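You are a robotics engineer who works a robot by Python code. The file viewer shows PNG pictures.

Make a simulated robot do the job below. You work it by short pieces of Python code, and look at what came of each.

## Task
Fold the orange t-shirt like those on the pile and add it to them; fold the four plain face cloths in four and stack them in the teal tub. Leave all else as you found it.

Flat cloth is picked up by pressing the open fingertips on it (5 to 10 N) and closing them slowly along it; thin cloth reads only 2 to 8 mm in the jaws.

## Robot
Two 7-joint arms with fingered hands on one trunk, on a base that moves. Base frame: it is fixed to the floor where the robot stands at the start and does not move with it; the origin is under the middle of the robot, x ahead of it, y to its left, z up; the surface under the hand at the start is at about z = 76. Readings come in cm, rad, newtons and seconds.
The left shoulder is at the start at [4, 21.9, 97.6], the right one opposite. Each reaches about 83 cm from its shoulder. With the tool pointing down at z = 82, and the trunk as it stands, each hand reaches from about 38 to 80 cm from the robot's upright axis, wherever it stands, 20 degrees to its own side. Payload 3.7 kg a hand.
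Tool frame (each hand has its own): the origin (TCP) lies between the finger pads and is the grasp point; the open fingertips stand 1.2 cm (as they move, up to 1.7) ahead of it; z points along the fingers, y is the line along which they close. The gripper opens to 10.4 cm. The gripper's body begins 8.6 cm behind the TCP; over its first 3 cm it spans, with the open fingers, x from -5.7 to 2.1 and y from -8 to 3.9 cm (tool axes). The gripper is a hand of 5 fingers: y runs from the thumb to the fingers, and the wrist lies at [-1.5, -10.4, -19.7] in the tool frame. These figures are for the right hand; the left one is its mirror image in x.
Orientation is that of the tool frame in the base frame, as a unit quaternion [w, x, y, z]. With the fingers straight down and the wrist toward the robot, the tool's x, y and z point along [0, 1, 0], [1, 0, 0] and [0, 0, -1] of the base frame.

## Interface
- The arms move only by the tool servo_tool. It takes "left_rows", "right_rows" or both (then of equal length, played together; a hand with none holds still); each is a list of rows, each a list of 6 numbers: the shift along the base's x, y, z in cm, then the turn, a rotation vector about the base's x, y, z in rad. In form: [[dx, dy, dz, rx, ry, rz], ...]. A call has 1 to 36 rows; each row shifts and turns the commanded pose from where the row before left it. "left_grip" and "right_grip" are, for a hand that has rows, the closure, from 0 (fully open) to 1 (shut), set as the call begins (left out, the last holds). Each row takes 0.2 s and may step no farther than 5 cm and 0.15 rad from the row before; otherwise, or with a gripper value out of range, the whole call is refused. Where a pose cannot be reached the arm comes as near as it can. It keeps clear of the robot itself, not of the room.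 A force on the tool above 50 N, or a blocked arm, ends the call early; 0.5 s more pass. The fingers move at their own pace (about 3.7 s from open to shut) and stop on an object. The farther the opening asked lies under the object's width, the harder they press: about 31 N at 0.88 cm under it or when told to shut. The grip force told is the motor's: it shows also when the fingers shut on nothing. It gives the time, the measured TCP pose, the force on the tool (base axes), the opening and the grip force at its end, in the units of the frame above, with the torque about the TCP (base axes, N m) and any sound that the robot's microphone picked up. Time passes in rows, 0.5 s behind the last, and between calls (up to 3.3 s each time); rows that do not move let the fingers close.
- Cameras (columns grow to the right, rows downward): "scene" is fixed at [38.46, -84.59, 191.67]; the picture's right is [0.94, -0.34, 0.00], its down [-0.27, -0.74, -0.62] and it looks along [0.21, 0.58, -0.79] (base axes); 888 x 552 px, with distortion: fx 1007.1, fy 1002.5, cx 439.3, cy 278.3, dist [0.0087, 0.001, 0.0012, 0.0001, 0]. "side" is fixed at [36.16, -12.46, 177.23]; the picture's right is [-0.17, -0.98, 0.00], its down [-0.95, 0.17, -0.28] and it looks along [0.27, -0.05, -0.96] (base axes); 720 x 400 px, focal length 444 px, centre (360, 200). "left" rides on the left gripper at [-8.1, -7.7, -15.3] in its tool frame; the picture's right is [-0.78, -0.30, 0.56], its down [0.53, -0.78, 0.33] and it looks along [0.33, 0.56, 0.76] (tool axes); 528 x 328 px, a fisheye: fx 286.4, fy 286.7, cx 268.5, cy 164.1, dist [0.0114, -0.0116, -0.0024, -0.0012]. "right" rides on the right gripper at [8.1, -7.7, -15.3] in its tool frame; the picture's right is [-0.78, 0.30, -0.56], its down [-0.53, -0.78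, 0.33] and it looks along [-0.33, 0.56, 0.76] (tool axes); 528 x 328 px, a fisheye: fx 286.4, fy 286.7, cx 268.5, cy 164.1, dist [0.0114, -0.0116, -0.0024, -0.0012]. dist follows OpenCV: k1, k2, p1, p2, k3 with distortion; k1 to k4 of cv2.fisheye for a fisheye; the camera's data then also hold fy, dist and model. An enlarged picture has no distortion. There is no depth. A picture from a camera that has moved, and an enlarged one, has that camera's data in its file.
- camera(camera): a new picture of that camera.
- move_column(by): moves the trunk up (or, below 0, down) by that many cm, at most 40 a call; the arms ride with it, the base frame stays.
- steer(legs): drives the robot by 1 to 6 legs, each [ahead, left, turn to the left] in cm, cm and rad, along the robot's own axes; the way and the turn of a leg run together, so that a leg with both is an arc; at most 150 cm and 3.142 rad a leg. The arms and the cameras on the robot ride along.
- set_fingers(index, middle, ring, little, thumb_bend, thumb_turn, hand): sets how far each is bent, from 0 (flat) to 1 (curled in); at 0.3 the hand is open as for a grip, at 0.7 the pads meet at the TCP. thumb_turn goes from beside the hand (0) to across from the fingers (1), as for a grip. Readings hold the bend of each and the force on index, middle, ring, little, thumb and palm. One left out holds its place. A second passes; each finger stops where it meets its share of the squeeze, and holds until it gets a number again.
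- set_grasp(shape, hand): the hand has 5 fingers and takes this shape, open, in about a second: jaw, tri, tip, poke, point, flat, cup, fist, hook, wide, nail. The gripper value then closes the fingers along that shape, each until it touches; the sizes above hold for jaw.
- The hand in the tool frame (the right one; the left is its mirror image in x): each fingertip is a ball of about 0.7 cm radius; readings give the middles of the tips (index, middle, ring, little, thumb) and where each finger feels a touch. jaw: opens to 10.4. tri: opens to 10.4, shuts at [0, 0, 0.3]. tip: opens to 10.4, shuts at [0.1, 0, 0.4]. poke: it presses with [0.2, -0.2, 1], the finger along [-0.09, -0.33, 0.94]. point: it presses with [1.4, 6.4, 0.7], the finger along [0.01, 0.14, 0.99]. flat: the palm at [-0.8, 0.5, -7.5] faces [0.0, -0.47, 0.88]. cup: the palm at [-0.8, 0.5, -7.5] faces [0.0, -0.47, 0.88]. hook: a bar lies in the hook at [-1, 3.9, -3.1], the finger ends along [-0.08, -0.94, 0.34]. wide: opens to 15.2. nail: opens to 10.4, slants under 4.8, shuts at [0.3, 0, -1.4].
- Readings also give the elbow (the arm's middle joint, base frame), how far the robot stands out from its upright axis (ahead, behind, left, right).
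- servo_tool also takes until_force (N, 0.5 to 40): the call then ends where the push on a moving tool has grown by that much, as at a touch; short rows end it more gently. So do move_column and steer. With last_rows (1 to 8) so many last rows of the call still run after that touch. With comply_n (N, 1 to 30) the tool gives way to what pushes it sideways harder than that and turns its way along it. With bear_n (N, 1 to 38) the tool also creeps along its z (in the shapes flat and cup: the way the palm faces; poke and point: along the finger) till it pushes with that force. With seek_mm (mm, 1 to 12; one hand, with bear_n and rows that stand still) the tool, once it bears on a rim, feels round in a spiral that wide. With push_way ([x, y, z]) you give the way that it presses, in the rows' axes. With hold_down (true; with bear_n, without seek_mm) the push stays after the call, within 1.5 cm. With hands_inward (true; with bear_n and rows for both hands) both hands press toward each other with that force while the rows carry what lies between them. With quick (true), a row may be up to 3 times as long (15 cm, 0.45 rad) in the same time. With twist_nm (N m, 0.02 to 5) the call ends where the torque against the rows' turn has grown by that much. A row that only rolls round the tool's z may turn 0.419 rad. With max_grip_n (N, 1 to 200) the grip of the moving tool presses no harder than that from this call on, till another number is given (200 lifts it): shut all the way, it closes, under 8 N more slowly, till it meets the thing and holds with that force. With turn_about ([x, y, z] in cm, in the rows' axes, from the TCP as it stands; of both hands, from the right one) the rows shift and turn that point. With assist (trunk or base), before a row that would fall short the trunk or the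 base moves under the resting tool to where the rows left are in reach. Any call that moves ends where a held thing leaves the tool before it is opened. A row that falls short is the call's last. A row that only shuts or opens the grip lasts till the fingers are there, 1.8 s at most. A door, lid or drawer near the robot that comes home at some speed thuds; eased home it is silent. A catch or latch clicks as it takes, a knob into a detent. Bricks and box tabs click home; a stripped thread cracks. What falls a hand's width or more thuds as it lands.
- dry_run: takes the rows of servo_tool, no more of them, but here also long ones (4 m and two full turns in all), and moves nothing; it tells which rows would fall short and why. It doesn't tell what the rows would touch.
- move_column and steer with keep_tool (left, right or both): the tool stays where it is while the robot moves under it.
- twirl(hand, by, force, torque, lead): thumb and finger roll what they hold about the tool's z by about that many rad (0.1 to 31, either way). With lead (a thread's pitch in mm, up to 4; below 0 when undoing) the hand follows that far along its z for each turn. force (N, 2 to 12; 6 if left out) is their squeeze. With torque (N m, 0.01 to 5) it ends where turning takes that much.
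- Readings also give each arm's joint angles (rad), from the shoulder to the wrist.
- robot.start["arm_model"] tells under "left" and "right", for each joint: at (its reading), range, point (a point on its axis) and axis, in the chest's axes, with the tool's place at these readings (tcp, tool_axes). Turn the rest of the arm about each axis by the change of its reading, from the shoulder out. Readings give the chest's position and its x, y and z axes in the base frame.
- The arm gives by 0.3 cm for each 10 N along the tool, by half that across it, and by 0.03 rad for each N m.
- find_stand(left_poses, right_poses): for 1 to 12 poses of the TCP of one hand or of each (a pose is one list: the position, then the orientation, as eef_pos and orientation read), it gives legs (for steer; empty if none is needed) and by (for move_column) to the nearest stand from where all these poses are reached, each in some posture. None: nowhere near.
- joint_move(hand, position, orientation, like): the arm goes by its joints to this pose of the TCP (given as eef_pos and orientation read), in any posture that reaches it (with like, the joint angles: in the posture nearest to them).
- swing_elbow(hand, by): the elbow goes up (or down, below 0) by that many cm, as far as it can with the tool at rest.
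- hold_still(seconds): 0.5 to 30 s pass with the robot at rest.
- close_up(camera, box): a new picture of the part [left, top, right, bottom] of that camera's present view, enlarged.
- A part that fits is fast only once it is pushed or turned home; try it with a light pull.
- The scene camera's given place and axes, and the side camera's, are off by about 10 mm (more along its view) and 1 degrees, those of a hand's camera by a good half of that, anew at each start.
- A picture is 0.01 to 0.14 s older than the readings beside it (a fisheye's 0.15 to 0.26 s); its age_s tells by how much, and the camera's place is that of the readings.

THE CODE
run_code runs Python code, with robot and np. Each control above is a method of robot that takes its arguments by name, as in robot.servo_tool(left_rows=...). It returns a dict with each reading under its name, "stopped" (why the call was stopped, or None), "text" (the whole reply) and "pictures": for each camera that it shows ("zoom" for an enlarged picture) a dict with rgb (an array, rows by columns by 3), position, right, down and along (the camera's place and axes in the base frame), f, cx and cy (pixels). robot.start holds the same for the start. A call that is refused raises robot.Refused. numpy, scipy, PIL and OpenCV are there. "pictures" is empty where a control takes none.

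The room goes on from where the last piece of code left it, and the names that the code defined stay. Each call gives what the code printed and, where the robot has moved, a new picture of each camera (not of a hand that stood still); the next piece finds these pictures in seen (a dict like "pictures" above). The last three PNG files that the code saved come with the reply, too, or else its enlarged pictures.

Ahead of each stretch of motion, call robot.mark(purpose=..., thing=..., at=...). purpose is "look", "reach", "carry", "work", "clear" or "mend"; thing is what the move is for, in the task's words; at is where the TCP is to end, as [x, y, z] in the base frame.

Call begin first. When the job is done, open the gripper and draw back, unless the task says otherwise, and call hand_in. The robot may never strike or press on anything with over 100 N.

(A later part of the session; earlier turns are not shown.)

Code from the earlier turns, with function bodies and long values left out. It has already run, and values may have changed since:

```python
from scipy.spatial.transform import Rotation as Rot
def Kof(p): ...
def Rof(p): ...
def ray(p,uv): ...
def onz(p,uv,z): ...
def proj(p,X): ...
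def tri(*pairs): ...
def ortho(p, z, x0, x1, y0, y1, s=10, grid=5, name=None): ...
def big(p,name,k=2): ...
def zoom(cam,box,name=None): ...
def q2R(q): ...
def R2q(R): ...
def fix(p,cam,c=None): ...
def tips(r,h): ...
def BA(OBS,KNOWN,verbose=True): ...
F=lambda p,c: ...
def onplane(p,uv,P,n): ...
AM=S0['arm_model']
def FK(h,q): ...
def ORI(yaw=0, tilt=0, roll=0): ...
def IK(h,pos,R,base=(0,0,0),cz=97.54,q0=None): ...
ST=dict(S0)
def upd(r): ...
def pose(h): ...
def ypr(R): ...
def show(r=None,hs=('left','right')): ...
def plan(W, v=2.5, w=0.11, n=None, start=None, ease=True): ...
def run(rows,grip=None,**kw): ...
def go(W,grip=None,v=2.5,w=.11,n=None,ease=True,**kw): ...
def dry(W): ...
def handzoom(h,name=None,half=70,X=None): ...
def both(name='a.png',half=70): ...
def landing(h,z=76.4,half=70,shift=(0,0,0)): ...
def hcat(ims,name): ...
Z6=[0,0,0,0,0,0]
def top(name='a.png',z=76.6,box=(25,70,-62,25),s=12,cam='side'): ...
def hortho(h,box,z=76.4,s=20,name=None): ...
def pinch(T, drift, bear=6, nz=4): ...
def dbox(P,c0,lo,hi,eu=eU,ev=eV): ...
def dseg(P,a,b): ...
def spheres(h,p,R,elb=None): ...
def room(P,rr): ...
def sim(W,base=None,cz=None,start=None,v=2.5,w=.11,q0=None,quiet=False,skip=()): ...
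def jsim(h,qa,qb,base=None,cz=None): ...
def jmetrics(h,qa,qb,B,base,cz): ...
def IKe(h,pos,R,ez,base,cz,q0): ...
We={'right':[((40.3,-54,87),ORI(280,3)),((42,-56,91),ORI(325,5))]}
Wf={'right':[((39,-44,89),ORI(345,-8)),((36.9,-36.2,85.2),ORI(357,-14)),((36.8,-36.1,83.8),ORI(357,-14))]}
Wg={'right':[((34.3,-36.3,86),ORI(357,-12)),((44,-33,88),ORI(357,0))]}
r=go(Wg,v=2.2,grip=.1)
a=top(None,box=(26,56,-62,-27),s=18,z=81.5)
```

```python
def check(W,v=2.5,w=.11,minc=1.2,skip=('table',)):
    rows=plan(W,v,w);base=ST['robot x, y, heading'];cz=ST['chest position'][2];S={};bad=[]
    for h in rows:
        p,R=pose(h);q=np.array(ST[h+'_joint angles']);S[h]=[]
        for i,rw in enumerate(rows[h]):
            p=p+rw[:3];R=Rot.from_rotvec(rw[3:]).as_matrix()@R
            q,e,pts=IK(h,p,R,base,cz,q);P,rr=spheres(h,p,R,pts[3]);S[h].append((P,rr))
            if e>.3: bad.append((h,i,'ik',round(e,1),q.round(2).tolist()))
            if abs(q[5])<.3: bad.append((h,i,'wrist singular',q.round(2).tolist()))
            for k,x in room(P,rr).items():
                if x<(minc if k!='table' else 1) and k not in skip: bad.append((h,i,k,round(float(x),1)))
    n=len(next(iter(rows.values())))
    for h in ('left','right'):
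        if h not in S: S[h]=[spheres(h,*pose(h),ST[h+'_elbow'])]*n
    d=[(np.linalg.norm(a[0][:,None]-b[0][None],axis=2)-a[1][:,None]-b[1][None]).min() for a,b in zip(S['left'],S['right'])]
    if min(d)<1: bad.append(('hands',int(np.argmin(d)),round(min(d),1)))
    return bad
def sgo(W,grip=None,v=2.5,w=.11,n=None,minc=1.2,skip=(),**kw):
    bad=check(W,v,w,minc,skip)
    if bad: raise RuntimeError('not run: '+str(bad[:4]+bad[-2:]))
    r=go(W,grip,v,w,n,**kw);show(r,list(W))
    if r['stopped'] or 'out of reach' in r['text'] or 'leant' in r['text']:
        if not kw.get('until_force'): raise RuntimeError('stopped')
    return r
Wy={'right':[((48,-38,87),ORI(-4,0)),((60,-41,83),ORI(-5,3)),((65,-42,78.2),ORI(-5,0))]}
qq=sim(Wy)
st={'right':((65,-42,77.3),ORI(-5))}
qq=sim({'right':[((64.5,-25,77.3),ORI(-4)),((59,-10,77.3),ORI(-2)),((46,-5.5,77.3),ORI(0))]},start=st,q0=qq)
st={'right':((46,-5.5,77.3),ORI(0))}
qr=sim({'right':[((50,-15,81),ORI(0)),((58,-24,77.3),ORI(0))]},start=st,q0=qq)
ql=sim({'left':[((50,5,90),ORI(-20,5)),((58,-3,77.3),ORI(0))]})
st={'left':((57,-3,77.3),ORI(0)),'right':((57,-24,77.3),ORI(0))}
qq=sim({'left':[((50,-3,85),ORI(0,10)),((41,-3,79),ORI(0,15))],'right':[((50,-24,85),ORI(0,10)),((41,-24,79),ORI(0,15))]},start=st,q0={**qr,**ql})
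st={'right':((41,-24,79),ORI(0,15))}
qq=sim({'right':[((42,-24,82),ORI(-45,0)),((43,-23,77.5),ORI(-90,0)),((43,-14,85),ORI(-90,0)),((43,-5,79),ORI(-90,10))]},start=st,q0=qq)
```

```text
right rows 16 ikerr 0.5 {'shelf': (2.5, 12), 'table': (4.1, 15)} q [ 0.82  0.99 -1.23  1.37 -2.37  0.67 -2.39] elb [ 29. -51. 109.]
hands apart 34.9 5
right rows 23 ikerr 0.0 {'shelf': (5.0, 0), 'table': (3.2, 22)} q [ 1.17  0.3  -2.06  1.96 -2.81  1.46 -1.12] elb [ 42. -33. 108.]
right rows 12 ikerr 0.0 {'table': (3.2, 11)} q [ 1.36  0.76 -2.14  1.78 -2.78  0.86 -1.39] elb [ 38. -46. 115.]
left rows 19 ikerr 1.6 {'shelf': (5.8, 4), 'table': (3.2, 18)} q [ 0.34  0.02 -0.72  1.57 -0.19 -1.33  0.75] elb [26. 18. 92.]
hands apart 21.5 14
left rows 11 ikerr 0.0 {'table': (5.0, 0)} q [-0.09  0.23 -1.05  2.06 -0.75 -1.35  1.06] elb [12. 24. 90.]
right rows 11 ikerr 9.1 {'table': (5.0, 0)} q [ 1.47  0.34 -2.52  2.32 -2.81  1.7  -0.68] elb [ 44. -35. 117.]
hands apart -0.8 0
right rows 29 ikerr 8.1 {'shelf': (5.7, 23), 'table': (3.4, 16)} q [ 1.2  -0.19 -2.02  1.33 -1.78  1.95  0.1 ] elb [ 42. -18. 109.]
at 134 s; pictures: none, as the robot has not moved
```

```python
def best(h,p,R,base,cz,q0,ezs):
    out=[]
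    for ez in ezs:
        q,e,pts=IKe(h,p,R,ez,base,cz,q0)
        rg=np.array(AM[h]['range']);m=np.minimum(q-rg[:,0],rg[:,1]-q)
        if e<.1: out.append((int(ez),round(float(m.min()),2),int(m.argmin())+1,round(float(room(*spheres(h,p,R,pts[3]))['shelf']),1)))
    return out
bb=(10,-3.8,0)
qR=np.array([1.3,.6,-1.5,1.8,-1.9,1.7,-.7]);qR0=np.array([1.2,.8,-1,1.8,-2.2,1.5,-2.3]);qL0=np.array([1.5,.5,-1.4,1.9,1,-1.5,1.3])
for cz in (104,110,116):
    print('cz',cz);ez=[cz-12,cz-8,cz-4,cz,cz+4]
    for nm,h,p,R,q0 in [('R slide start','right',(65,-42,77.3),ORI(-5),qR0),('R slide end','right',(50,0,77.3),ORI(20),qR0),('R far','right',(66,-13,77.3),ORI(28),qR0),('R near','right',(50,-19,79),ORI(28,10),qR0),
        ('L far','left',(59,6,77.3),ORI(5),qL0),('L near','left',(43,0,79),ORI(5,10),qL0),
        ('R 2nd start','right',(51.5,-17.5,77.3),ORI(-70),qR),('R 2nd end','right',(45,0,79.5),ORI(-70,0),qR),('R pick','right',(47.5,-6.5,77.5),ORI(-70),qR)]:
        print('  ',nm,best(h,p,R,bb,cz,q0,ez))
```

```text
cz 104
   R slide start [(92, 0.37, 7, 5.4), (96, 0.47, 7, 5.4), (100, 0.57, 7, 5.4), (104, 0.66, 7, 5.4), (108, 0.32, 3, 5.0)]
   R slide end [(92, 0.32, 5, 14.1), (96, 0.4, 5, 10.3), (100, 0.44, 4, 7.1), (104, 0.44, 4, 4.9), (108, 0.44, 4, 4.5)]
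   R far [(92, 0.33, 7, 5.4), (96, 0.44, 7, 5.4), (100, 0.53, 7, 5.4), (104, 0.62, 7, 4.4), (108, 0.51, 3, 3.0)]
   R near [(92, 0.11, 4, 15.1), (96, 0.11, 4, 15.1), (100, 0.11, 4, 15.1), (104, 0.11, 4, 15.1), (108, 0.11, 4, 15.1)]
   L far [(92, 0.39, 6, 8.9), (96, 0.48, 6, 8.9), (100, 0.54, 4, 8.9), (104, 0.54, 4, 8.9), (108, 0.54, 4, 8.9)]
   L near [(92, -0.14, 6, 16.7), (96, -0.07, 6, 13.0), (100, 0.01, 6, 10.0), (104, 0.07, 4, 8.1), (108, 0.07, 4, 7.6)]
   R 2nd start [(92, -0.31, 6, 9.6), (96, -0.19, 6, 9.6), (100, -0.07, 6, 7.8), (104, 0.07, 6, 5.7), (108, 0.21, 6, 5.2)]
   R 2nd end [(92, -0.47, 6, 11.5), (96, -0.33, 6, 10.5), (100, -0.19, 6, 7.4), (104, -0.04, 6, 5.6), (108, 0.11, 6, 5.6)]
   R pick [(92, -0.39, 6, 12.0), (96, -0.25, 6, 9.8), (100, -0.11, 6, 6.6), (104, 0.03, 6, 4.6), (108, 0.18, 6, 4.4)]
cz 110
   R slide start [(98, 0.44, 7, 5.4), (102, 0.57, 7, 5.4), (106, 0.69, 7, 5.3), (110, 0.49, 3, 4.7), (114, 0.11, 3, 3.9)]
   R slide end [(98, 0.24, 5, 10.1), (102, 0.3, 5, 6.8), (106, 0.35, 5, 4.7), (110, 0.39, 5, 4.2), (114, 0.37, 3, 5.3)]
   R far [(98, 0.4, 7, 5.4), (102, 0.52, 7, 5.0), (106, 0.64, 7, 3.8), (110, 0.52, 3, 2.2), (114, 0.28, 3, 0.9)]
   R near [(98, 0.17, 5, 15.1), (102, 0.12, 5, 15.1), (106, 0.04, 5, 15.1), (110, -0.06, 5, 15.1), (114, -0.18, 5, 14.2)]
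   L far [(98, 0.56, 6, 8.9), (102, 0.61, 4, 8.9), (106, 0.61, 4, 8.9), (110, 0.51, 3, 8.8), (114, 0.32, 3, 8.0)]
   L near [(98, 0.02, 6, 13.4), (102, 0.07, 6, 10.0), (106, 0.15, 6, 7.9), (110, 0.15, 4, 7.1), (114, 0.15, 4, 7.9)]
   R 2nd start [(98, -0.12, 6, 9.6), (102, -0.0, 6, 7.5), (106, 0.13, 6, 5.4), (110, 0.27, 6, 4.7), (114, 0.35, 3, 5.6)]
   R 2nd end [(98, -0.26, 6, 10.3), (102, -0.12, 6, 7.2), (106, 0.02, 6, 5.5), (110, 0.17, 6, 5.6), (114, 0.14, 2, 7.4)]
   R pick [(98, -0.18, 6, 9.5), (102, -0.05, 6, 6.2), (106, 0.09, 6, 4.4), (110, 0.24, 6, 4.3), (114, 0.31, 2, 5.9)]
cz 116
   R slide start [(104, 0.53, 5, 5.4), (108, 0.58, 5, 5.0), (112, 0.6, 5, 4.4), (116, 0.22, 3, 3.3), (120, -0.17, 3, 1.9)]
   R slide end [(104, 0.15, 5, 7.4), (108, 0.2, 5, 5.3), (112, 0.25, 5, 4.7), (116, 0.27, 3, 6.1), (120, 0.12, 3, 8.5)]
   R far [(104, 0.49, 7, 4.6), (108, 0.6, 5, 3.2), (112, 0.52, 3, 1.6), (116, 0.25, 3, 0.2), (120, -0.04, 3, -0.6)]
   R near [(104, -0.05, 5, 15.1), (108, -0.15, 5, 15.1), (112, -0.27, 5, 14.9), (116, -0.39, 5, 13.3), (120, -0.53, 5, 11.6)]
   L far [(104, 0.71, 4, 8.9), (108, 0.69, 3, 8.9), (112, 0.48, 3, 8.5), (116, 0.27, 3, 7.6), (120, 0.06, 3, 6.8)]
   L near [(104, 0.16, 6, 10.9), (108, 0.21, 6, 8.5), (112, 0.24, 3, 7.5), (116, 0.12, 3, 8.5), (120, 0.01, 3, 11.5)]
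   R 2nd start [(104, 0.07, 6, 8.1), (108, 0.2, 6, 6.0), (112, 0.34, 6, 5.1), (116, 0.28, 3, 5.7), (120, 0.09, 3, 5.8)]
   R 2nd end [(104, -0.06, 6, 7.8), (108, 0.08, 6, 6.4), (112, 0.17, 2, 6.5), (116, 0.09, 2, 8.5), (120, -0.02, 2, 11.5)]
   R pick [(104, 0.02, 6, 6.8), (108, 0.16, 6, 5.2), (112, 0.32, 6, 5.1), (116, 0.26, 2, 7.0), (120, 0.12, 2, 9.2)]
at 134 s; pictures: none, as the robot has not moved
```

```python
b=ST['robot x, y, heading'];cz=ST['chest position'][2];BL=spheres('left',*pose('left'),ST['left_elbow'])
qa=np.array(ST['right_joint angles'])
def jinfo(h,qa,qb):
    Rb=Rot.from_euler('z',b[2]).as_matrix();o=np.array([b[0]+.16,b[1],cz]);T=np.array([Rb@FK(h,qa+(qb-qa)*t)[0]+o for t in np.linspace(0,1,9)]);return T.round(0).tolist()
for B in [((48,-36,98),(-5,0)),((48,-30,98),(10,0)),((46,-36,96),(-5,0)),((50,-38,100),(-5,0)),((50,-38,100),(0,8))]:
  for ez in (112,118):
    q0=qa.copy();q0[4]+=np.pi;q0[5]*=-1;q0[6]+=np.pi
    qb,e2,pb=IKe('right',B[0],ORI(*B[1]),ez,b,cz,q0)
    print(B,ez,qb.round(2),round(e2,1),[float(x) for x in jmetrics('right',qa,qb,BL,b,cz)],jinfo('right',qa,qb)[1:-1])
```

```text
((48, -36, 98), (-5, 0)) 112 [ 3.13  1.87 -3.14  2.39  0.86 -1.37  0.89] 0.0 [17.0, -2.5, 27.8] [[36.0, -27.0, 90.0], [40.0, -22.0, 98.0], [47.0, -24.0, 107.0], [53.0, -31.0, 113.0], [56.0, -38.0, 113.0], [56.0, -42.0, 108.0], [53.0, -41.0, 102.0]]
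((48, -36, 98), (-5, 0)) 118 [ 3.23  1.67 -3.34  2.39  0.88 -1.2   1.03] 0.0 [16.9, -2.5, 26.4] [[35.0, -27.0, 90.0], [39.0, -21.0, 97.0], [46.0, -21.0, 105.0], [52.0, -26.0, 110.0], [56.0, -32.0, 110.0], [56.0, -37.0, 106.0], [53.0, -38.0, 101.0]]
((48, -30, 98), (10, 0)) 112 [ 3.49  1.89 -3.53  2.42  0.9  -1.31  0.78] 0.0 [16.4, -2.0, 27.3] [[35.0, -27.0, 90.0], [40.0, -22.0, 98.0], [47.0, -23.0, 107.0], [52.0, -29.0, 112.0], [56.0, -35.0, 112.0], [56.0, -38.0, 107.0], [54.0, -35.0, 101.0]]
((48, -30, 98), (10, 0)) 118 [ 0.89  1.41 -1.01  2.42  0.92 -1.14  0.92] 0.0 [15.1, -2.5, 22.9] [[35.0, -26.0, 90.0], [38.0, -19.0, 97.0], [44.0, -18.0, 105.0], [51.0, -21.0, 110.0], [55.0, -26.0, 110.0], [57.0, -30.0, 106.0], [54.0, -31.0, 101.0]]
((46, -36, 96), (-5, 0)) 112 [ 2.88  1.88 -2.99  2.44  0.78 -1.31  0.91] 0.0 [17.6, -1.9, 27.8] [[35.0, -27.0, 90.0], [39.0, -22.0, 98.0], [46.0, -23.0, 106.0], [51.0, -29.0, 111.0], [54.0, -37.0, 111.0], [54.0, -41.0, 106.0], [51.0, -41.0, 100.0]]
((46, -36, 96), (-5, 0)) 118 [ 2.69  1.68 -2.9   2.44  0.79 -1.15  1.07] 0.0 [17.4, -1.8, 26.4] [[35.0, -27.0, 90.0], [38.0, -21.0, 97.0], [44.0, -21.0, 104.0], [50.0, -25.0, 108.0], [54.0, -31.0, 108.0], [54.0, -36.0, 104.0], [51.0, -37.0, 100.0]]
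((50, -38, 100), (-5, 0)) 112 [ 3.22  1.88 -3.13  2.3   0.94 -1.39  0.79] 0.0 [16.4, -2.4, 28.7] [[36.0, -28.0, 90.0], [42.0, -23.0, 99.0], [49.0, -25.0, 108.0], [54.0, -33.0, 114.0], [57.0, -41.0, 114.0], [57.0, -46.0, 109.0], [55.0, -44.0, 103.0]]
((50, -38, 100), (-5, 0)) 118 [ 3.29  1.68 -3.31  2.3   0.99 -1.21  0.91] 0.0 [17.3, -2.5, 27.1] [[36.0, -27.0, 90.0], [40.0, -22.0, 98.0], [47.0, -22.0, 106.0], [54.0, -28.0, 111.0], [58.0, -35.0, 111.0], [58.0, -40.0, 108.0], [55.0, -41.0, 103.0]]
((50, -38, 100), (0, 8)) 112 [ 2.85  1.89 -2.82  2.36  0.86 -1.18  0.72] 0.0 [16.0, -2.1, 28.6] [[36.0, -28.0, 90.0], [40.0, -23.0, 98.0], [47.0, -24.0, 106.0], [52.0, -30.0, 113.0], [56.0, -38.0, 113.0], [56.0, -43.0, 110.0], [54.0, -43.0, 104.0]]
((50, -38, 100), (0, 8)) 118 [ 2.45  1.71 -2.54  2.36  0.86 -1.02  0.88] 0.0 [17.2, -2.5, 27.6] [[35.0, -28.0, 89.0], [39.0, -22.0, 96.0], [45.0, -22.0, 104.0], [51.0, -26.0, 109.0], [55.0, -33.0, 110.0], [56.0, -38.0, 108.0], [54.0, -40.0, 103.0]]
at 134 s; pictures: none, as the robot has not moved
```

```python
def flipq(q):
    q0=np.array(q,float);q0[4]+=np.pi;q0[5]*=-1;q0[6]+=np.pi;return q0
for B in [((56,-38,84),(-5,10)),((56,-38,83),(5,15)),((54,-30,83),(10,10)),((58,-38,82),(0,10)),((58,-34,82),(10,18)),((52,-26,82),(15,10))]:
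    qb,e2,pb=IK('right',B[0],ORI(*B[1]),b,cz,flipq(qa))
    print(B,qb.round(2),round(e2,1),pb[3].round(),[float(x) for x in jmetrics('right',qa,qb,BL,b,cz)],jinfo('right',qa,qb)[1:-1])
```

```text
((56, -38, 84), (-5, 10)) [ 0.76  1.29 -1.34  1.99  0.22 -0.78  1.4 ] 0.0 [ 22. -55. 114.] [17.1, 5.5, 31.8] [[35.0, -29.0, 87.0], [38.0, -23.0, 90.0], [44.0, -22.0, 93.0], [50.0, -24.0, 95.0], [55.0, -28.0, 95.0], [57.0, -33.0, 92.0], [58.0, -36.0, 88.0]]
((56, -38, 83), (5, 15)) [ 0.66  1.32 -1.32  1.93  0.01 -0.54  1.45] 0.0 [ 21. -56. 114.] [14.1, 4.5, 35.0] [[35.0, -30.0, 86.0], [37.0, -25.0, 88.0], [42.0, -24.0, 91.0], [48.0, -25.0, 92.0], [52.0, -29.0, 91.0], [55.0, -32.0, 89.0], [56.0, -36.0, 86.0]]
((54, -30, 83), (10, 10)) [ 0.75  1.21 -1.38  2.06  0.17 -0.74  1.27] 0.0 [ 23. -55. 112.] [16.3, 4.5, 29.3] [[34.0, -28.0, 87.0], [37.0, -22.0, 90.0], [42.0, -20.0, 93.0], [48.0, -21.0, 95.0], [53.0, -24.0, 94.0], [55.0, -27.0, 91.0], [56.0, -29.0, 87.0]]
((58, -38, 82), (0, 10)) [ 0.77  1.23 -1.36  1.86  0.25 -0.65  1.3 ] 0.0 [ 23. -55. 113.] [15.6, 3.5, 33.8] [[35.0, -29.0, 86.0], [38.0, -24.0, 89.0], [44.0, -23.0, 92.0], [50.0, -25.0, 93.0], [55.0, -29.0, 92.0], [58.0, -33.0, 89.0], [59.0, -36.0, 86.0]]
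((58, -34, 82), (10, 18)) [ 0.64  1.21 -1.29  1.88 -0.07 -0.51  1.43] 0.0 [ 22. -55. 111.] [13.6, 3.5, 34.0] [[35.0, -30.0, 86.0], [38.0, -25.0, 88.0], [43.0, -23.0, 90.0], [48.0, -24.0, 91.0], [53.0, -26.0, 91.0], [56.0, -30.0, 88.0], [58.0, -32.0, 85.0]]
((52, -26, 82), (15, 10)) [ 0.71  1.15 -1.41  2.11  0.1  -0.77  1.27] 0.0 [ 24. -54. 111.] [16.1, 3.5, 27.7] [[34.0, -28.0, 87.0], [36.0, -21.0, 90.0], [41.0, -18.0, 94.0], [47.0, -19.0, 95.0], [51.0, -21.0, 94.0], [54.0, -24.0, 91.0], [54.0, -25.0, 86.0]]
at 134 s; pictures: none, as the robot has not moved
```

```python
def tipclear(qa,qb):
    Rb=Rot.from_euler('z',b[2]).as_matrix();o=np.array([b[0]+.16,b[1],cz]);m=[]
    for t in np.linspace(0,1,30):
        p,R,pts,_=FK('right',qa+(qb-qa)*t);p=Rb@p+o;R=Rb@R
        P,rr=spheres('right',p,R);T=p+np.array(ST['right_fingertips'])@R.T
        P=np.r_[P,T];rr=np.r_[rr,[.9]*5]
        m.append((dbox(P,np.array([31,-33,0]),(0,-22,76),(19,0,83.3),np.array([1,0,0]),np.array([0,1,0]))-rr).min())
    return np.round(m,1)
for B in [((59,-38,85),(-5,4)),((58,-36,85),(-5,6)),((57,-32,85),(-5,6))]:
    qb,e2,pb=IK('right',B[0],ORI(*B[1]),b,cz,flipq(qa))
    print(B,qb.round(2),round(e2,1),pb[3].round(),[float(x) for x in jmetrics('right',qa,qb,BL,b,cz)],tipclear(qa,qb))
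```

```text
((59, -38, 85), (-5, 4)) [ 0.9   1.21 -1.35  1.87  0.54 -0.82  1.14] 0.0 [ 25. -55. 114.] [17.5, 3.5, 31.4] [ 0.9  0.2 -0.4 -0.8 -0.2  0.6  2.6  4.6  5.6  6.7  7.8  8.3  8.9  9.4
  9.8 10.2 10.2  9.2  8.3  7.8  7.6  7.7  8.1  8.8  9.1  7.6  6.1  4.8
  3.7  2.8]
((58, -36, 85), (-5, 6)) [ 0.87  1.21 -1.35  1.94  0.42 -0.87  1.25] 0.0 [ 25. -54. 113.] [17.9, 3.9, 30.1] [ 0.9  0.2 -0.3 -0.7 -0.1  1.2  3.3  5.2  6.1  7.3  8.4  9.   9.6 10.2
 10.7 11.1 10.1  9.   8.2  7.7  7.5  7.7  8.1  8.8  8.4  6.8  5.3  4.
  2.8  1.8]
((57, -32, 85), (-5, 6)) [ 0.86  1.14 -1.35  2.02  0.36 -1.    1.32] 0.0 [ 26. -54. 112.] [18.5, 3.1, 27.7] [ 0.9  0.3 -0.2 -0.2  0.5  2.6  5.   6.1  7.3  8.7 10.  10.7 11.5 12.1
 12.7 11.4 10.1  9.   8.2  7.7  7.6  7.9  8.7  9.9  8.2  6.5  4.9  3.4
  2.1  1.4]
at 134 s; pictures: none, as the robot has not moved
```

```python
for A in [((47,-32,89),(0,5)),((50,-33,88),(0,8)),((48,-36,90),(0,8))]:
    qa2,e,pa=IK('right',A[0],ORI(*A[1]),b,cz,qa)
    for B in [((59,-38,84),(-5,6)),((58,-36,84),(0,10))]:
        qb,e2,pb=IK('right',B[0],ORI(*B[1]),b,cz,flipq(qa2))
        print(A,qa2.round(2),round(e,1),B,qb.round(2),round(e2,1),[float(x) for x in jmetrics('right',qa2,qb,BL,b,cz)],tipclear(qa2,qb).min())
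```

```text
((47, -32, 89), (0, 5)) [ 0.52  1.4  -1.07  2.39 -2.81  1.02 -1.83] 0.0 ((59, -38, 84), (-5, 6)) [ 0.64  1.18 -1.08  1.86  0.46 -0.83  1.1 ] 0.0 [18.6, 2.0, 26.4] 2.6
((47, -32, 89), (0, 5)) [ 0.52  1.4  -1.07  2.39 -2.81  1.02 -1.83] 0.0 ((58, -36, 84), (0, 10)) [ 0.59  1.2  -1.09  1.93  0.32 -0.76  1.16] 0.0 [17.7, 3.2, 26.2] 1.7
((50, -33, 88), (0, 8)) [ 0.05  1.24 -0.53  2.29 -2.81  1.   -2.05] 0.0 ((59, -38, 84), (-5, 6)) [ 0.3   1.04 -0.6   1.86  0.48 -0.93  0.84] 0.0 [21.5, 0.0, 26.5] 2.6
((50, -33, 88), (0, 8)) [ 0.05  1.24 -0.53  2.29 -2.81  1.   -2.05] 0.0 ((58, -36, 84), (0, 10)) [ 0.24  1.07 -0.61  1.93  0.39 -0.84  0.88] 0.0 [20.4, 0.9, 26.4] 1.7
((48, -36, 90), (0, 8)) [-0.13  1.5  -0.41  2.34 -2.81  0.85 -1.86] 0.0 ((59, -38, 84), (-5, 6)) [ 0.32  1.05 -0.63  1.86  0.48 -0.92  0.86] 0.0 [19.9, 0.2, 30.2] 2.6
((48, -36, 90), (0, 8)) [-0.13  1.5  -0.41  2.34 -2.81  0.85 -1.86] 0.0 ((58, -36, 84), (0, 10)) [ 0.25  1.08 -0.63  1.93  0.39 -0.83  0.9 ] 0.0 [18.7, 1.1, 30.0] 1.7
at 134 s; pictures: none, as the robot has not moved
```

```python
for A in [((39,-38,89),(-10,-8)),((40,-39,89.5),(-12,-6)),((42,-38,89),(-8,-4))]:
    qa2,e,pa=IK('right',A[0],ORI(*A[1]),b,cz,qa)
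    for B in [((59,-38,84),(-5,6)),((58,-38,84.5),(0,10))]:
        qb,e2,pb=IK('right',B[0],ORI(*B[1]),b,cz,flipq(qa2))
        print(A,qa2.round(2),round(e,1),B,qb.round(2),round(e2,1),[float(x) for x in jmetrics('right',qa2,qb,BL,b,cz)],tipclear(qa2,qb)[[0,1,2,3,4,5,-1]])
```

```text
((39, -38, 89), (-10, -8)) [ 0.74  1.69 -1.35  2.46 -2.56  0.95 -1.8 ] 0.0 ((59, -38, 84), (-5, 6)) [ 0.84  1.21 -1.33  1.86  0.45 -0.79  1.2 ] 0.0 [18.2, 3.1, 31.5] [3.6 2.8 2.1 1.6 1.5 2.  2.6]
((39, -38, 89), (-10, -8)) [ 0.74  1.69 -1.35  2.46 -2.56  0.95 -1.8 ] 0.0 ((58, -38, 84.5), (0, 10)) [ 0.79  1.27 -1.32  1.91  0.33 -0.68  1.24] 0.0 [17.0, 4.1, 32.1] [3.6 2.8 2.1 1.6 1.3 1.6 1.7]
((40, -39, 89.5), (-12, -6)) [ 0.76  1.7  -1.35  2.45 -2.57  0.94 -1.77] 0.0 ((59, -38, 84), (-5, 6)) [ 0.85  1.21 -1.34  1.86  0.45 -0.79  1.21] 0.0 [18.0, 2.9, 32.2] [4.3 3.4 2.6 2.1 1.8 2.  2.6]
((40, -39, 89.5), (-12, -6)) [ 0.76  1.7  -1.35  2.45 -2.57  0.94 -1.77] 0.0 ((58, -38, 84.5), (0, 10)) [ 0.8   1.27 -1.33  1.91  0.33 -0.68  1.24] 0.0 [16.8, 4.0, 32.8] [4.3 3.4 2.6 2.  1.7 1.7 1.7]
((42, -38, 89), (-8, -4)) [ 0.76  1.64 -1.34  2.41 -2.61  0.93 -1.81] 0.0 ((59, -38, 84), (-5, 6)) [ 0.85  1.21 -1.33  1.86  0.45 -0.79  1.2 ] 0.0 [18.3, 3.0, 31.5] [4.  3.1 2.4 1.8 1.6 2.  2.6]
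((42, -38, 89), (-8, -4)) [ 0.76  1.64 -1.34  2.41 -2.61  0.93 -1.81] 0.0 ((58, -38, 84.5), (0, 10)) [ 0.79  1.27 -1.33  1.91  0.33 -0.68  1.24] 0.0 [17.1, 4.1, 32.1] [4.  3.1 2.3 1.7 1.4 1.6 1.7]
at 134 s; pictures: none, as the robot has not moved
```

```python
robot.mark(purpose='reach',thing='yellow face cloth',at=[65,-42,77.3])
r=sgo({'right':[((41,-39,90),ORI(-10,-6))]},v=2.2)
qa=np.array(ST['right_joint angles']);B=((58.5,-38,84.5),(-2,8))
qb,e2,pb=IK('right',B[0],ORI(*B[1]),b,cz,flipq(qa))
m=jmetrics('right',qa,qb,BL,b,cz);tc=tipclear(qa,qb).min();print(qb.round(2),e2,m,tc)
if m[0]<19 and m[1]>3 and tc>1.3:
    r=upd(robot.joint_move(hand='right',position=list(B[0]),orientation=R2q(ORI(*B[1])),like=[float(x) for x in qb]));show(r,['right'])
    print(room(*spheres('right',*pose('right'),ST['right_elbow'])))
```

```text
Traceback (most recent call last):
  File "code60", line 2, in <module>
    r=sgo({'right':[((41,-39,90),ORI(-10,-6))]},v=2.2)
  File "code53", line 21, in sgo
    if bad: raise RuntimeError('not run: '+str(bad[:4]+bad[-2:]))
            ^^^^^^^^^^^^^^^^^^^^^^^^^^^^^^^^^^^^^^^^^^^^^^^^^^^^^
RuntimeError: not run: [('right', 0, 'ik', 0.8, [0.49, 1.7, -1.25, 2.46, -2.67, 0.83, -1.8]), ('right', 1, 'ik', 0.4, [0.44, 1.71, -1.15, 2.46, -2.64, 0.85, -1.79]), ('right', 0, 'ik', 0.8, [0.49, 1.7, -1.25, 2.46, -2.67, 0.83, -1.8]), ('right', 1, 'ik', 0.4, [0.44, 1.71, -1.15, 2.46, -2.64, 0.85, -1.79])]
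at 134 s; pictures: none, as the robot has not moved
```

```python
r=go({'right':[((42,-39.5,89.6),ORI(-10,-6))]},v=2.2);show(r,['right'])
qa=np.array(ST['right_joint angles']);B=((58.5,-38,84.5),(-2,8))
qb,e2,pb=IK('right',B[0],ORI(*B[1]),b,cz,flipq(qa))
m=jmetrics('right',qa,qb,BL,b,cz);tc=tipclear(qa,qb).min();print(qb.round(2),e2,m,tc)
if m[0]<19 and m[1]>3 and tc>1.2:
    r=upd(robot.joint_move(hand='right',position=list(B[0]),orientation=R2q(ORI(*B[1])),like=[float(x) for x in qb]));show(r,['right'])
    print(room(*spheres('right',*pose('right'),ST['right_elbow'])))
```

```text
right [ 42.11 -39.43  89.65] ytr [-10.3  -6.1   0. ] F [0.1, -0.3, 0.2] open 9.39 gf 0.0 ff [0.0, 0.1, 0.0, 0.1, 0.0, 0.0] elb [ 14. -58. 122.] q [ 0.77  1.65 -1.29  2.39 -2.49  0.95 -1.86]
["right joints allow a turn about the tool's z of: [5.411, -0.524]", 'stops so far: 1']
base [10.01, -3.76, 0.004] chest z 121.36 t 135.1
[ 0.79  1.24 -1.29  1.89  0.41 -0.74  1.18] 8.870606705607463e-05 (np.float64(18.2), np.float64(2.5), np.float64(31.9)) 2.2
at 135 s; pictures: scene, right, side
```

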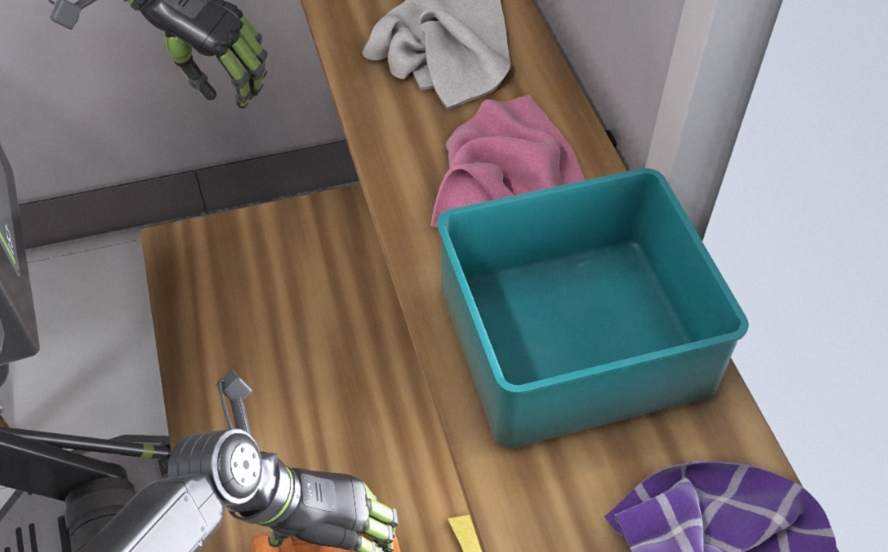

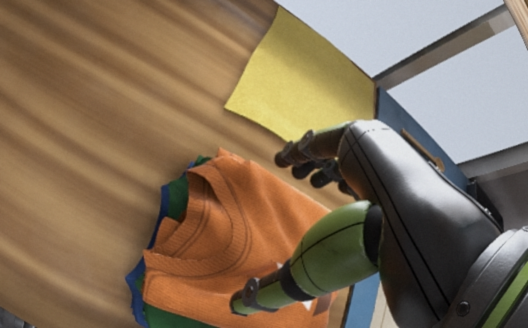

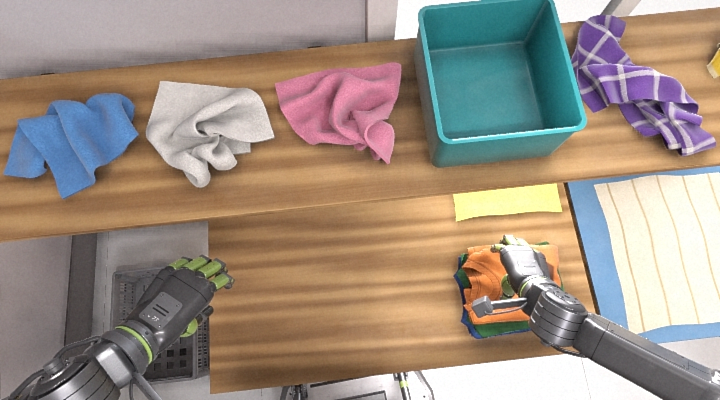

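```python
def shelfopen(qa,qb):
    Rb=Rot.from_euler('z',b[2]).as_matrix();o=np.array([b[0]+.16,b[1],cz]);m=[]
    for t in np.linspace(0,1,30):
        p,R,pts,_=FK('right',qa+(qb-qa)*t);p=Rb@p+o;R=Rb@R
        P,rr=spheres('right',p,R,Rb@pts[3]+o);Tf=np.array(ST['right_fingertips']);T=p+np.r_[Tf,Tf+[0,0,-3]]@R.T
        m.append(room(np.r_[P,T],np.r_[rr,[1.2]*10])['shelf'])
    return round(min(m),1)
for B in [((58,-36,83),(0,10)),((57,-33,82.5),(3,12)),((55,-28,82),(5,10)),((53,-25,82),(10,10)),((58,-37,83),(0,14))]:
  for ez in (113,116):
    qb,e2,pb=IK('right',B[0],ORI(*B[1]),b,cz,flipq(qa));qb,e2,pb=IKe('right',B[0],ORI(*B[1]),ez,b,cz,qb)
    print(B,ez,qb.round(2),round(e2,1),[float(x) for x in jmetrics('right',qa,qb,BL,b,cz)],'pile',tipclear(qa,qb).min(),'shelf',shelfopen(qa,qb))
```

```text
((58, -36, 83), (0, 10)) 113 [ 0.83  1.22 -1.4   1.91  0.25 -0.72  1.32] 0.0 [17.4, 4.0, 32.0] pile 1.7 shelf 3.5
((58, -36, 83), (0, 10)) 116 [ 1.18  1.21 -1.83  1.91  0.18 -0.69  1.52] 0.0 [16.4, 4.4, 32.5] pile 1.7 shelf 4.5
((57, -33, 82.5), (3, 12)) 113 [ 0.9   1.19 -1.54  1.96  0.1  -0.74  1.46] 0.0 [16.7, 4.0, 31.1] pile 0.8 shelf 4.6
((57, -33, 82.5), (3, 12)) 116 [ 1.22  1.17 -1.94  1.96  0.03 -0.73  1.66] 0.0 [16.1, 4.0, 31.0] pile 0.8 shelf 5.0
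((55, -28, 82), (5, 10)) 113 [ 1.04  1.1  -1.74  2.04  0.08 -0.87  1.54] 0.0 [17.0, 3.5, 27.8] pile 2.0 shelf 4.4
((55, -28, 82), (5, 10)) 116 [ 1.3   1.06 -2.06  2.04  0.04 -0.86  1.73] 0.0 [16.7, 3.5, 27.4] pile 1.8 shelf 5.4
((53, -25, 82), (10, 10)) 113 [ 1.07  1.07 -1.82  2.1   0.03 -0.88  1.55] 0.0 [16.4, 3.5, 26.1] pile 2.1 shelf 5.0
((53, -25, 82), (10, 10)) 116 [ 1.32  1.02 -2.12  2.1  -0.01 -0.88  1.74] 0.0 [16.2, 3.5, 25.6] pile 2.0 shelf 5.9
((58, -37, 83), (0, 14)) 113 [ 0.76  1.24 -1.38  1.91  0.09 -0.67  1.44] 0.0 [16.5, 4.3, 33.0] pile 1.8 shelf 4.3
((58, -37, 83), (0, 14)) 116 [ 1.15  1.24 -1.84  1.91  0.   -0.66  1.66] 0.0 [15.6, 4.5, 33.4] pile 1.5 shelf 4.8
at 135 s; pictures: none, as the robot has not moved
```

```python
B=((58,-36,83),(0,10))
qb,e2,pb=IK('right',B[0],ORI(*B[1]),b,cz,flipq(qa));qb,e2,pb=IKe('right',B[0],ORI(*B[1]),115,b,cz,qb)
r=upd(robot.joint_move(hand='right',position=list(B[0]),orientation=R2q(ORI(*B[1])),like=[float(x) for x in qb]));show(r,['right'])
print(room(*spheres('right',*pose('right'),ST['right_elbow'])))
if not r['stopped']:
    r=upd(robot.move_column(by=-19,keep_tool='right'));show(r)
    print(room(*spheres('right',*pose('right'),ST['right_elbow'])))
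```

```text
right [ 57.97 -35.95  83.02] ytr [-0.1  9.7  0.2] F [0.8, -0.3, 0.2] open 9.39 gf 0.1 ff [0.0, 0.1, 0.1, 0.1, 0.0, 0.0] elb [ 25. -55. 115.] q [ 1.07  1.21 -1.69  1.91  0.22 -0.71  1.45]
['stops so far: 1']
base [10.0, -3.76, 0.004] chest z 121.43 t 139.2
{'shelf': np.float64(7.535613605879219), 'wall': np.float64(22.351573739612345), 'brk': np.float64(21.842561020139627), 'table': np.float64(9.376891732001917), 'tub': np.float64(11.841321057061148)}
left [45.66  9.48 90.68] ytr [-41.   10.2   1.1] F [0.1, 0.4, 0.0] open 3.23 gf 0.0 ff [0.1, 0.0, 0.0, 0.0, 0.1, 0.0] elb [ 27.  47. 104.] q [ 1.62  1.2  -1.34  2.51  1.29 -1.06  0.7 ]
right [ 57.95 -35.99  83.14] ytr [-0.1  9.7  0. ] F [0.8, 0.2, 0.4] open 9.39 gf 0.0 ff [0.0, 0.1, 0.0, 0.0, 0.1, 0.0] elb [ 22. -57. 102.] q [ 1.48  1.37 -1.53  2.15  0.87 -1.    0.99]
['stops so far: 1']
base [10.0, -3.76, 0.004] chest z 102.42 t 142.6
{'shelf': np.float64(7.4883341286866445), 'wall': np.float64(22.37055569104017), 'brk': np.float64(21.815059639814233), 'table': np.float64(9.496912649111204), 'tub': np.float64(11.797844521714143)}
at 143 s; pictures: scene, right, left, side
```

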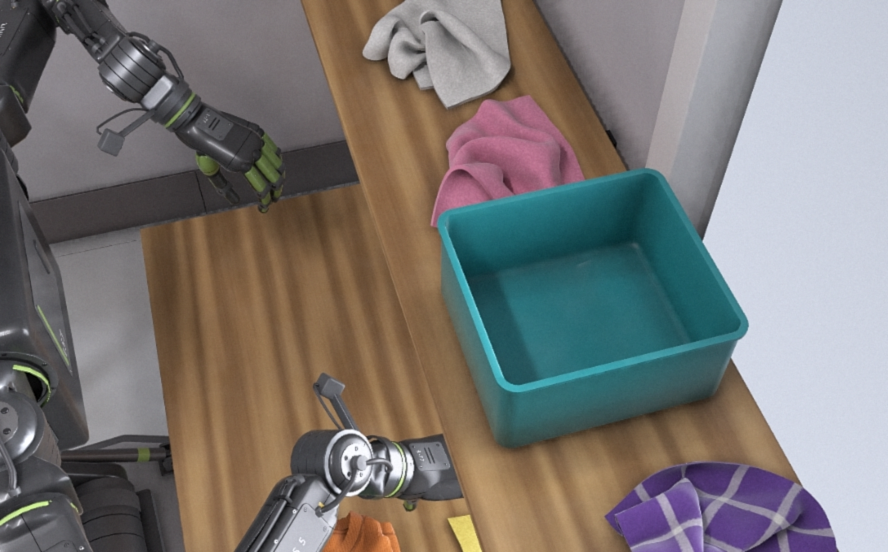

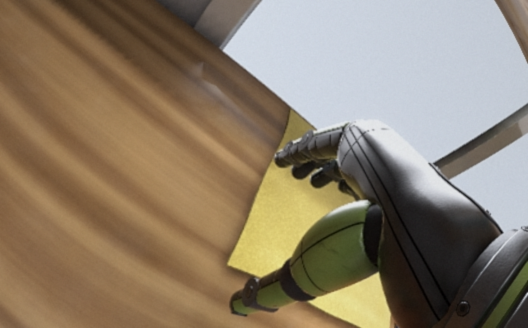

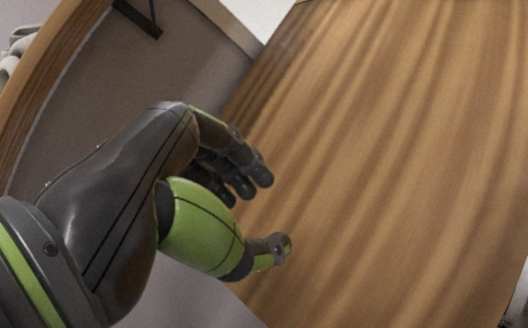

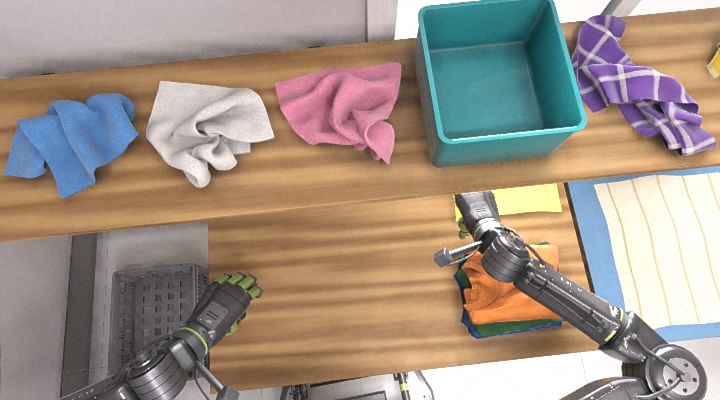

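```python
r=sgo({'right':[((64,-40.8,80.5),ORI(-4,3)),((66,-42,77.7),ORI(-5,0))]},v=2)
r=run({'right':[Z6]*4},bear_n=3);show(r,['right'])
robot.mark(purpose='carry',thing='yellow face cloth, slide it to the free table',at=[50.8,-1.1,77.3])
z=pose('right')[0][2]
r=go({'right':[((65.7,-28,z),ORI(-4,0))]},v=1.6,bear_n=3);show(r,['right'])
hortho('right',(45,90,-60,-10),z=76.4,s=14,name='b.png');
```

```text
right [ 65.99 -41.97  77.59] ytr [-4.8 -0.   0.2] F [0.2, 0.0, 0.6] open 9.39 gf 0.0 ff [0.0, 0.0, 0.0, 0.0, 0.1, 0.1] elb [ 28. -54. 100.] q [ 1.43  1.15 -1.54  1.62  1.1  -0.94  0.7 ]
["right joints allow a turn about the tool's z of: [2.443, -1.745]", 'stops so far: 1']
base [10.0, -3.76, 0.004] chest z 102.42 t 144.7
right [ 66.09 -41.97  77.24] ytr [-4.8  0.1  0.1] F [0.1, -0.1, 1.5] open 9.39 gf 0.0 ff [0.0, 0.1, 0.0, 0.1, 0.1, 0.1] elb [ 29. -54. 100.] q [ 1.42  1.15 -1.54  1.61  1.1  -0.93  0.71]
["right joints allow a turn about the tool's z of: [2.443, -1.745]", 'stops so far: 1']
base [10.0, -3.76, 0.004] chest z 102.42 t 145.8
right [ 65.7  -28.01  77.17] ytr [-4.5  0.2 -0.1] F [0.1, -1.2, 2.7] open 9.35 gf 0.0 ff [0.0, 0.0, 0.0, 0.1, 0.0, 0.0] elb [ 35. -50.  99.] q [ 1.39  0.91 -1.51  1.78  0.88 -1.16  1.08]
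["right joints allow a turn about the tool's z of: [2.618, -2.443]", 'stops so far: 1']
base [10.0, -3.76, 0.004] chest z 102.42 t 148.5
at 149 s; pictures: scene, right, side, b.png
```

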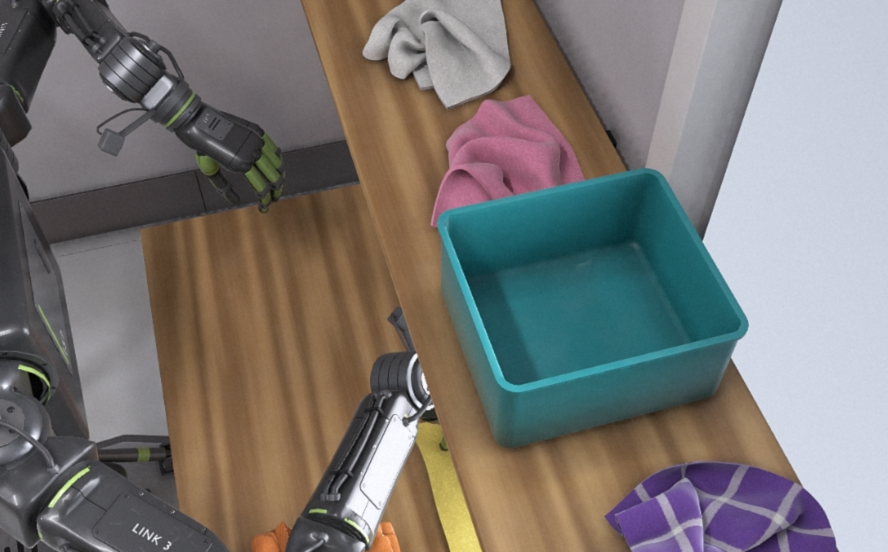

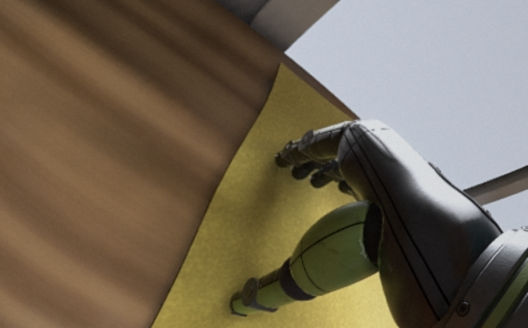

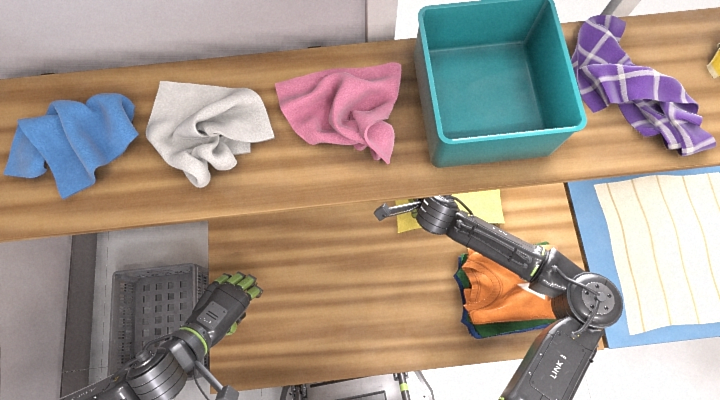

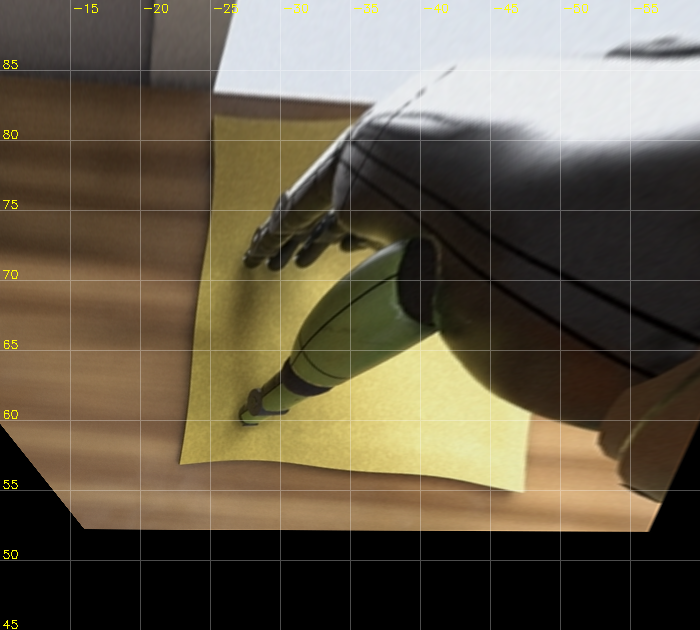

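```python
r=sgo({'left':[((58,19,86),ORI(-20,3))]},v=2.8,skip=('table',))
z=pose('right')[0][2]
W={'right':[((64.5,-18,z),ORI(-3,0)),((60,-9,z),ORI(-1,0)),((51,-2.5,z),ORI(1,0))]}
print(check(W))
r=sgo(W,v=1.8,bear_n=3)
top('a.png',box=(30,70,-32,18),s=16);
```

```text
left [57.97 19.06 85.92] ytr [-20.    2.8   0. ] F [0.0, 0.2, 0.0] open 3.23 gf 0.0 ff [0.1, 0.1, 0.1, 0.0, 0.0, 0.0] elb [ 28.  46. 102.] q [ 1.51  1.16 -1.4   2.07  1.21 -1.1   0.64]
["left joints allow a turn about the tool's z of: [3.316, -2.443]", 'stops so far: 1']
base [10.0, -3.76, 0.004] chest z 102.45 t 150.3
[]
right [50.96 -2.37 77.26] ytr [ 1.1  0.2 -0. ] F [1.2, -1.0, 3.4] open 9.23 gf 0.1 ff [0.0, 0.0, 0.1, 0.0, 0.0, 0.1] elb [ 44. -33.  94.] q [ 1.3   0.3  -1.51  2.07  0.68 -1.75  1.64]
["right joints allow a turn about the tool's z of: [1.396, -4.363]", 'stops so far: 1']
base [10.01, -3.76, 0.004] chest z 102.46 t 155.0
at 155 s; pictures: scene, right, left, side, a.png
```

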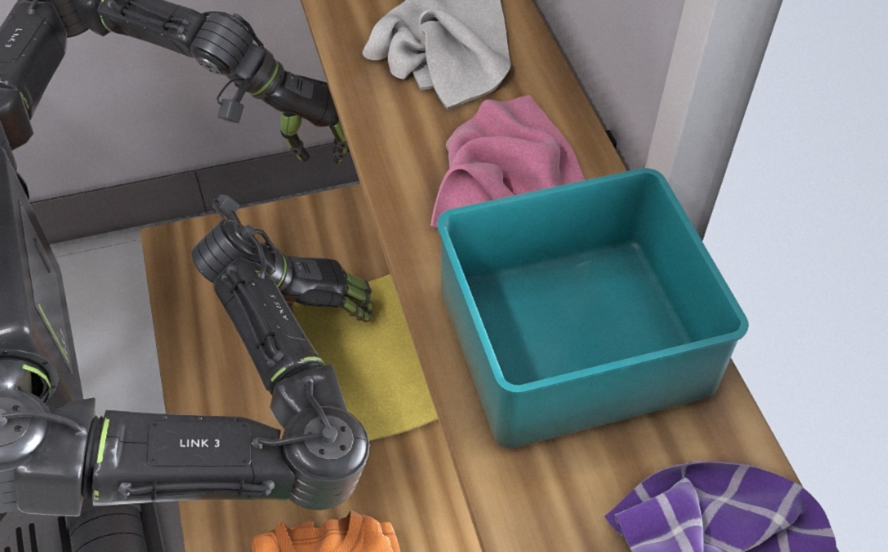

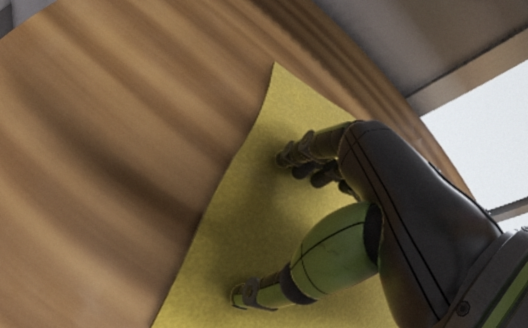

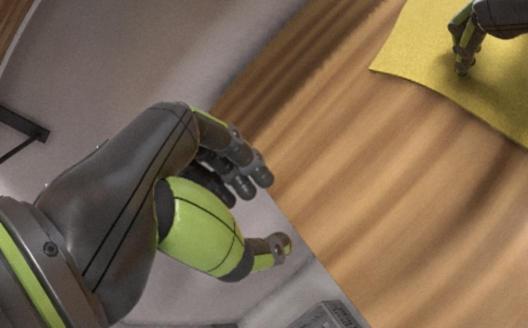

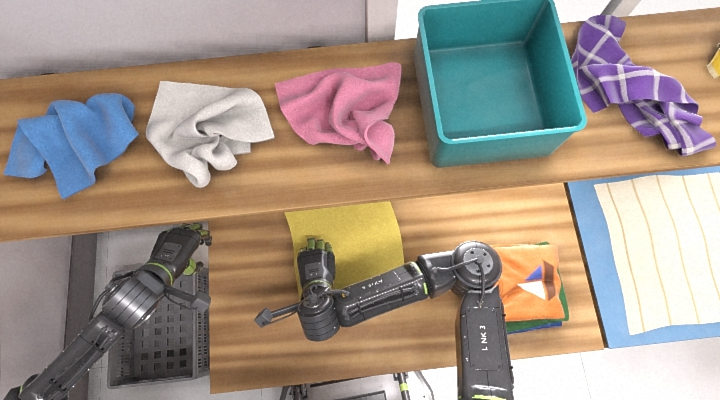

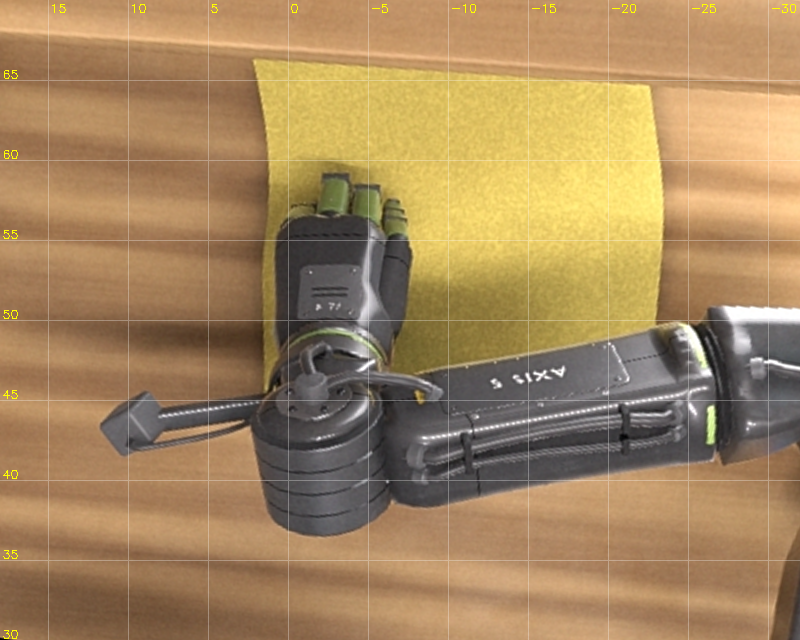

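```python
robot.mark(purpose='reach',thing='yellow face cloth, far corners',at=[63.6,-20.4,77.3])
W={'right':[((52,-4,80),ORI(2,0)),((59,-15,81),ORI(7,2)),((63.3,-20.3,79.6),ORI(10,0))],
   'left':[((58.5,18,85.5),ORI(-20,3)),((61.5,8,82),ORI(-14,2)),((63.5,0.4,79.6),ORI(-10,0))]}
r=sgo(W,grip=.69,v=2.4)
hcat([hortho('left',(38,72,-26,8),s=18,z=76.5),hortho('right',(38,72,-26,8),s=18,z=76.5)],'a.png')
top('b.png',box=(30,70,-32,18),s=16,cam='scene')
hcat([landing('left'),landing('right')],'c.png')
```

```text
right [ 63.32 -20.53  79.5 ] ytr [ 9.8  0.1 -0.1] F [0.6, 0.0, 0.3] open 3.35 gf 0.1 ff [0.0, 0.0, 0.1, 0.1, 0.1, 0.0] elb [ 36. -48.  98.] q [ 1.35  0.82 -1.38  1.87  0.92 -1.23  0.94]
left [63.61  0.32 79.64] ytr [-10.    0.1   0.1] F [-0.1, 0.3, -0.4] open 3.23 gf 0.1 ff [0.1, 0.0, 0.0, 0.0, 0.1, 0.0] elb [43. 31. 99.] q [ 1.46  0.48 -1.52  1.75  0.88 -1.3   1.16]
["left joints allow a turn about the tool's z of: [2.443, -2.269]", "right joints allow a turn about the tool's z of: [2.618, -3.142]", 'stops so far: 1']
base [10.0, -3.76, 0.004] chest z 102.27 t 158.8
at 159 s; pictures: scene, right, left, side, a.png, b.png, c.png
```

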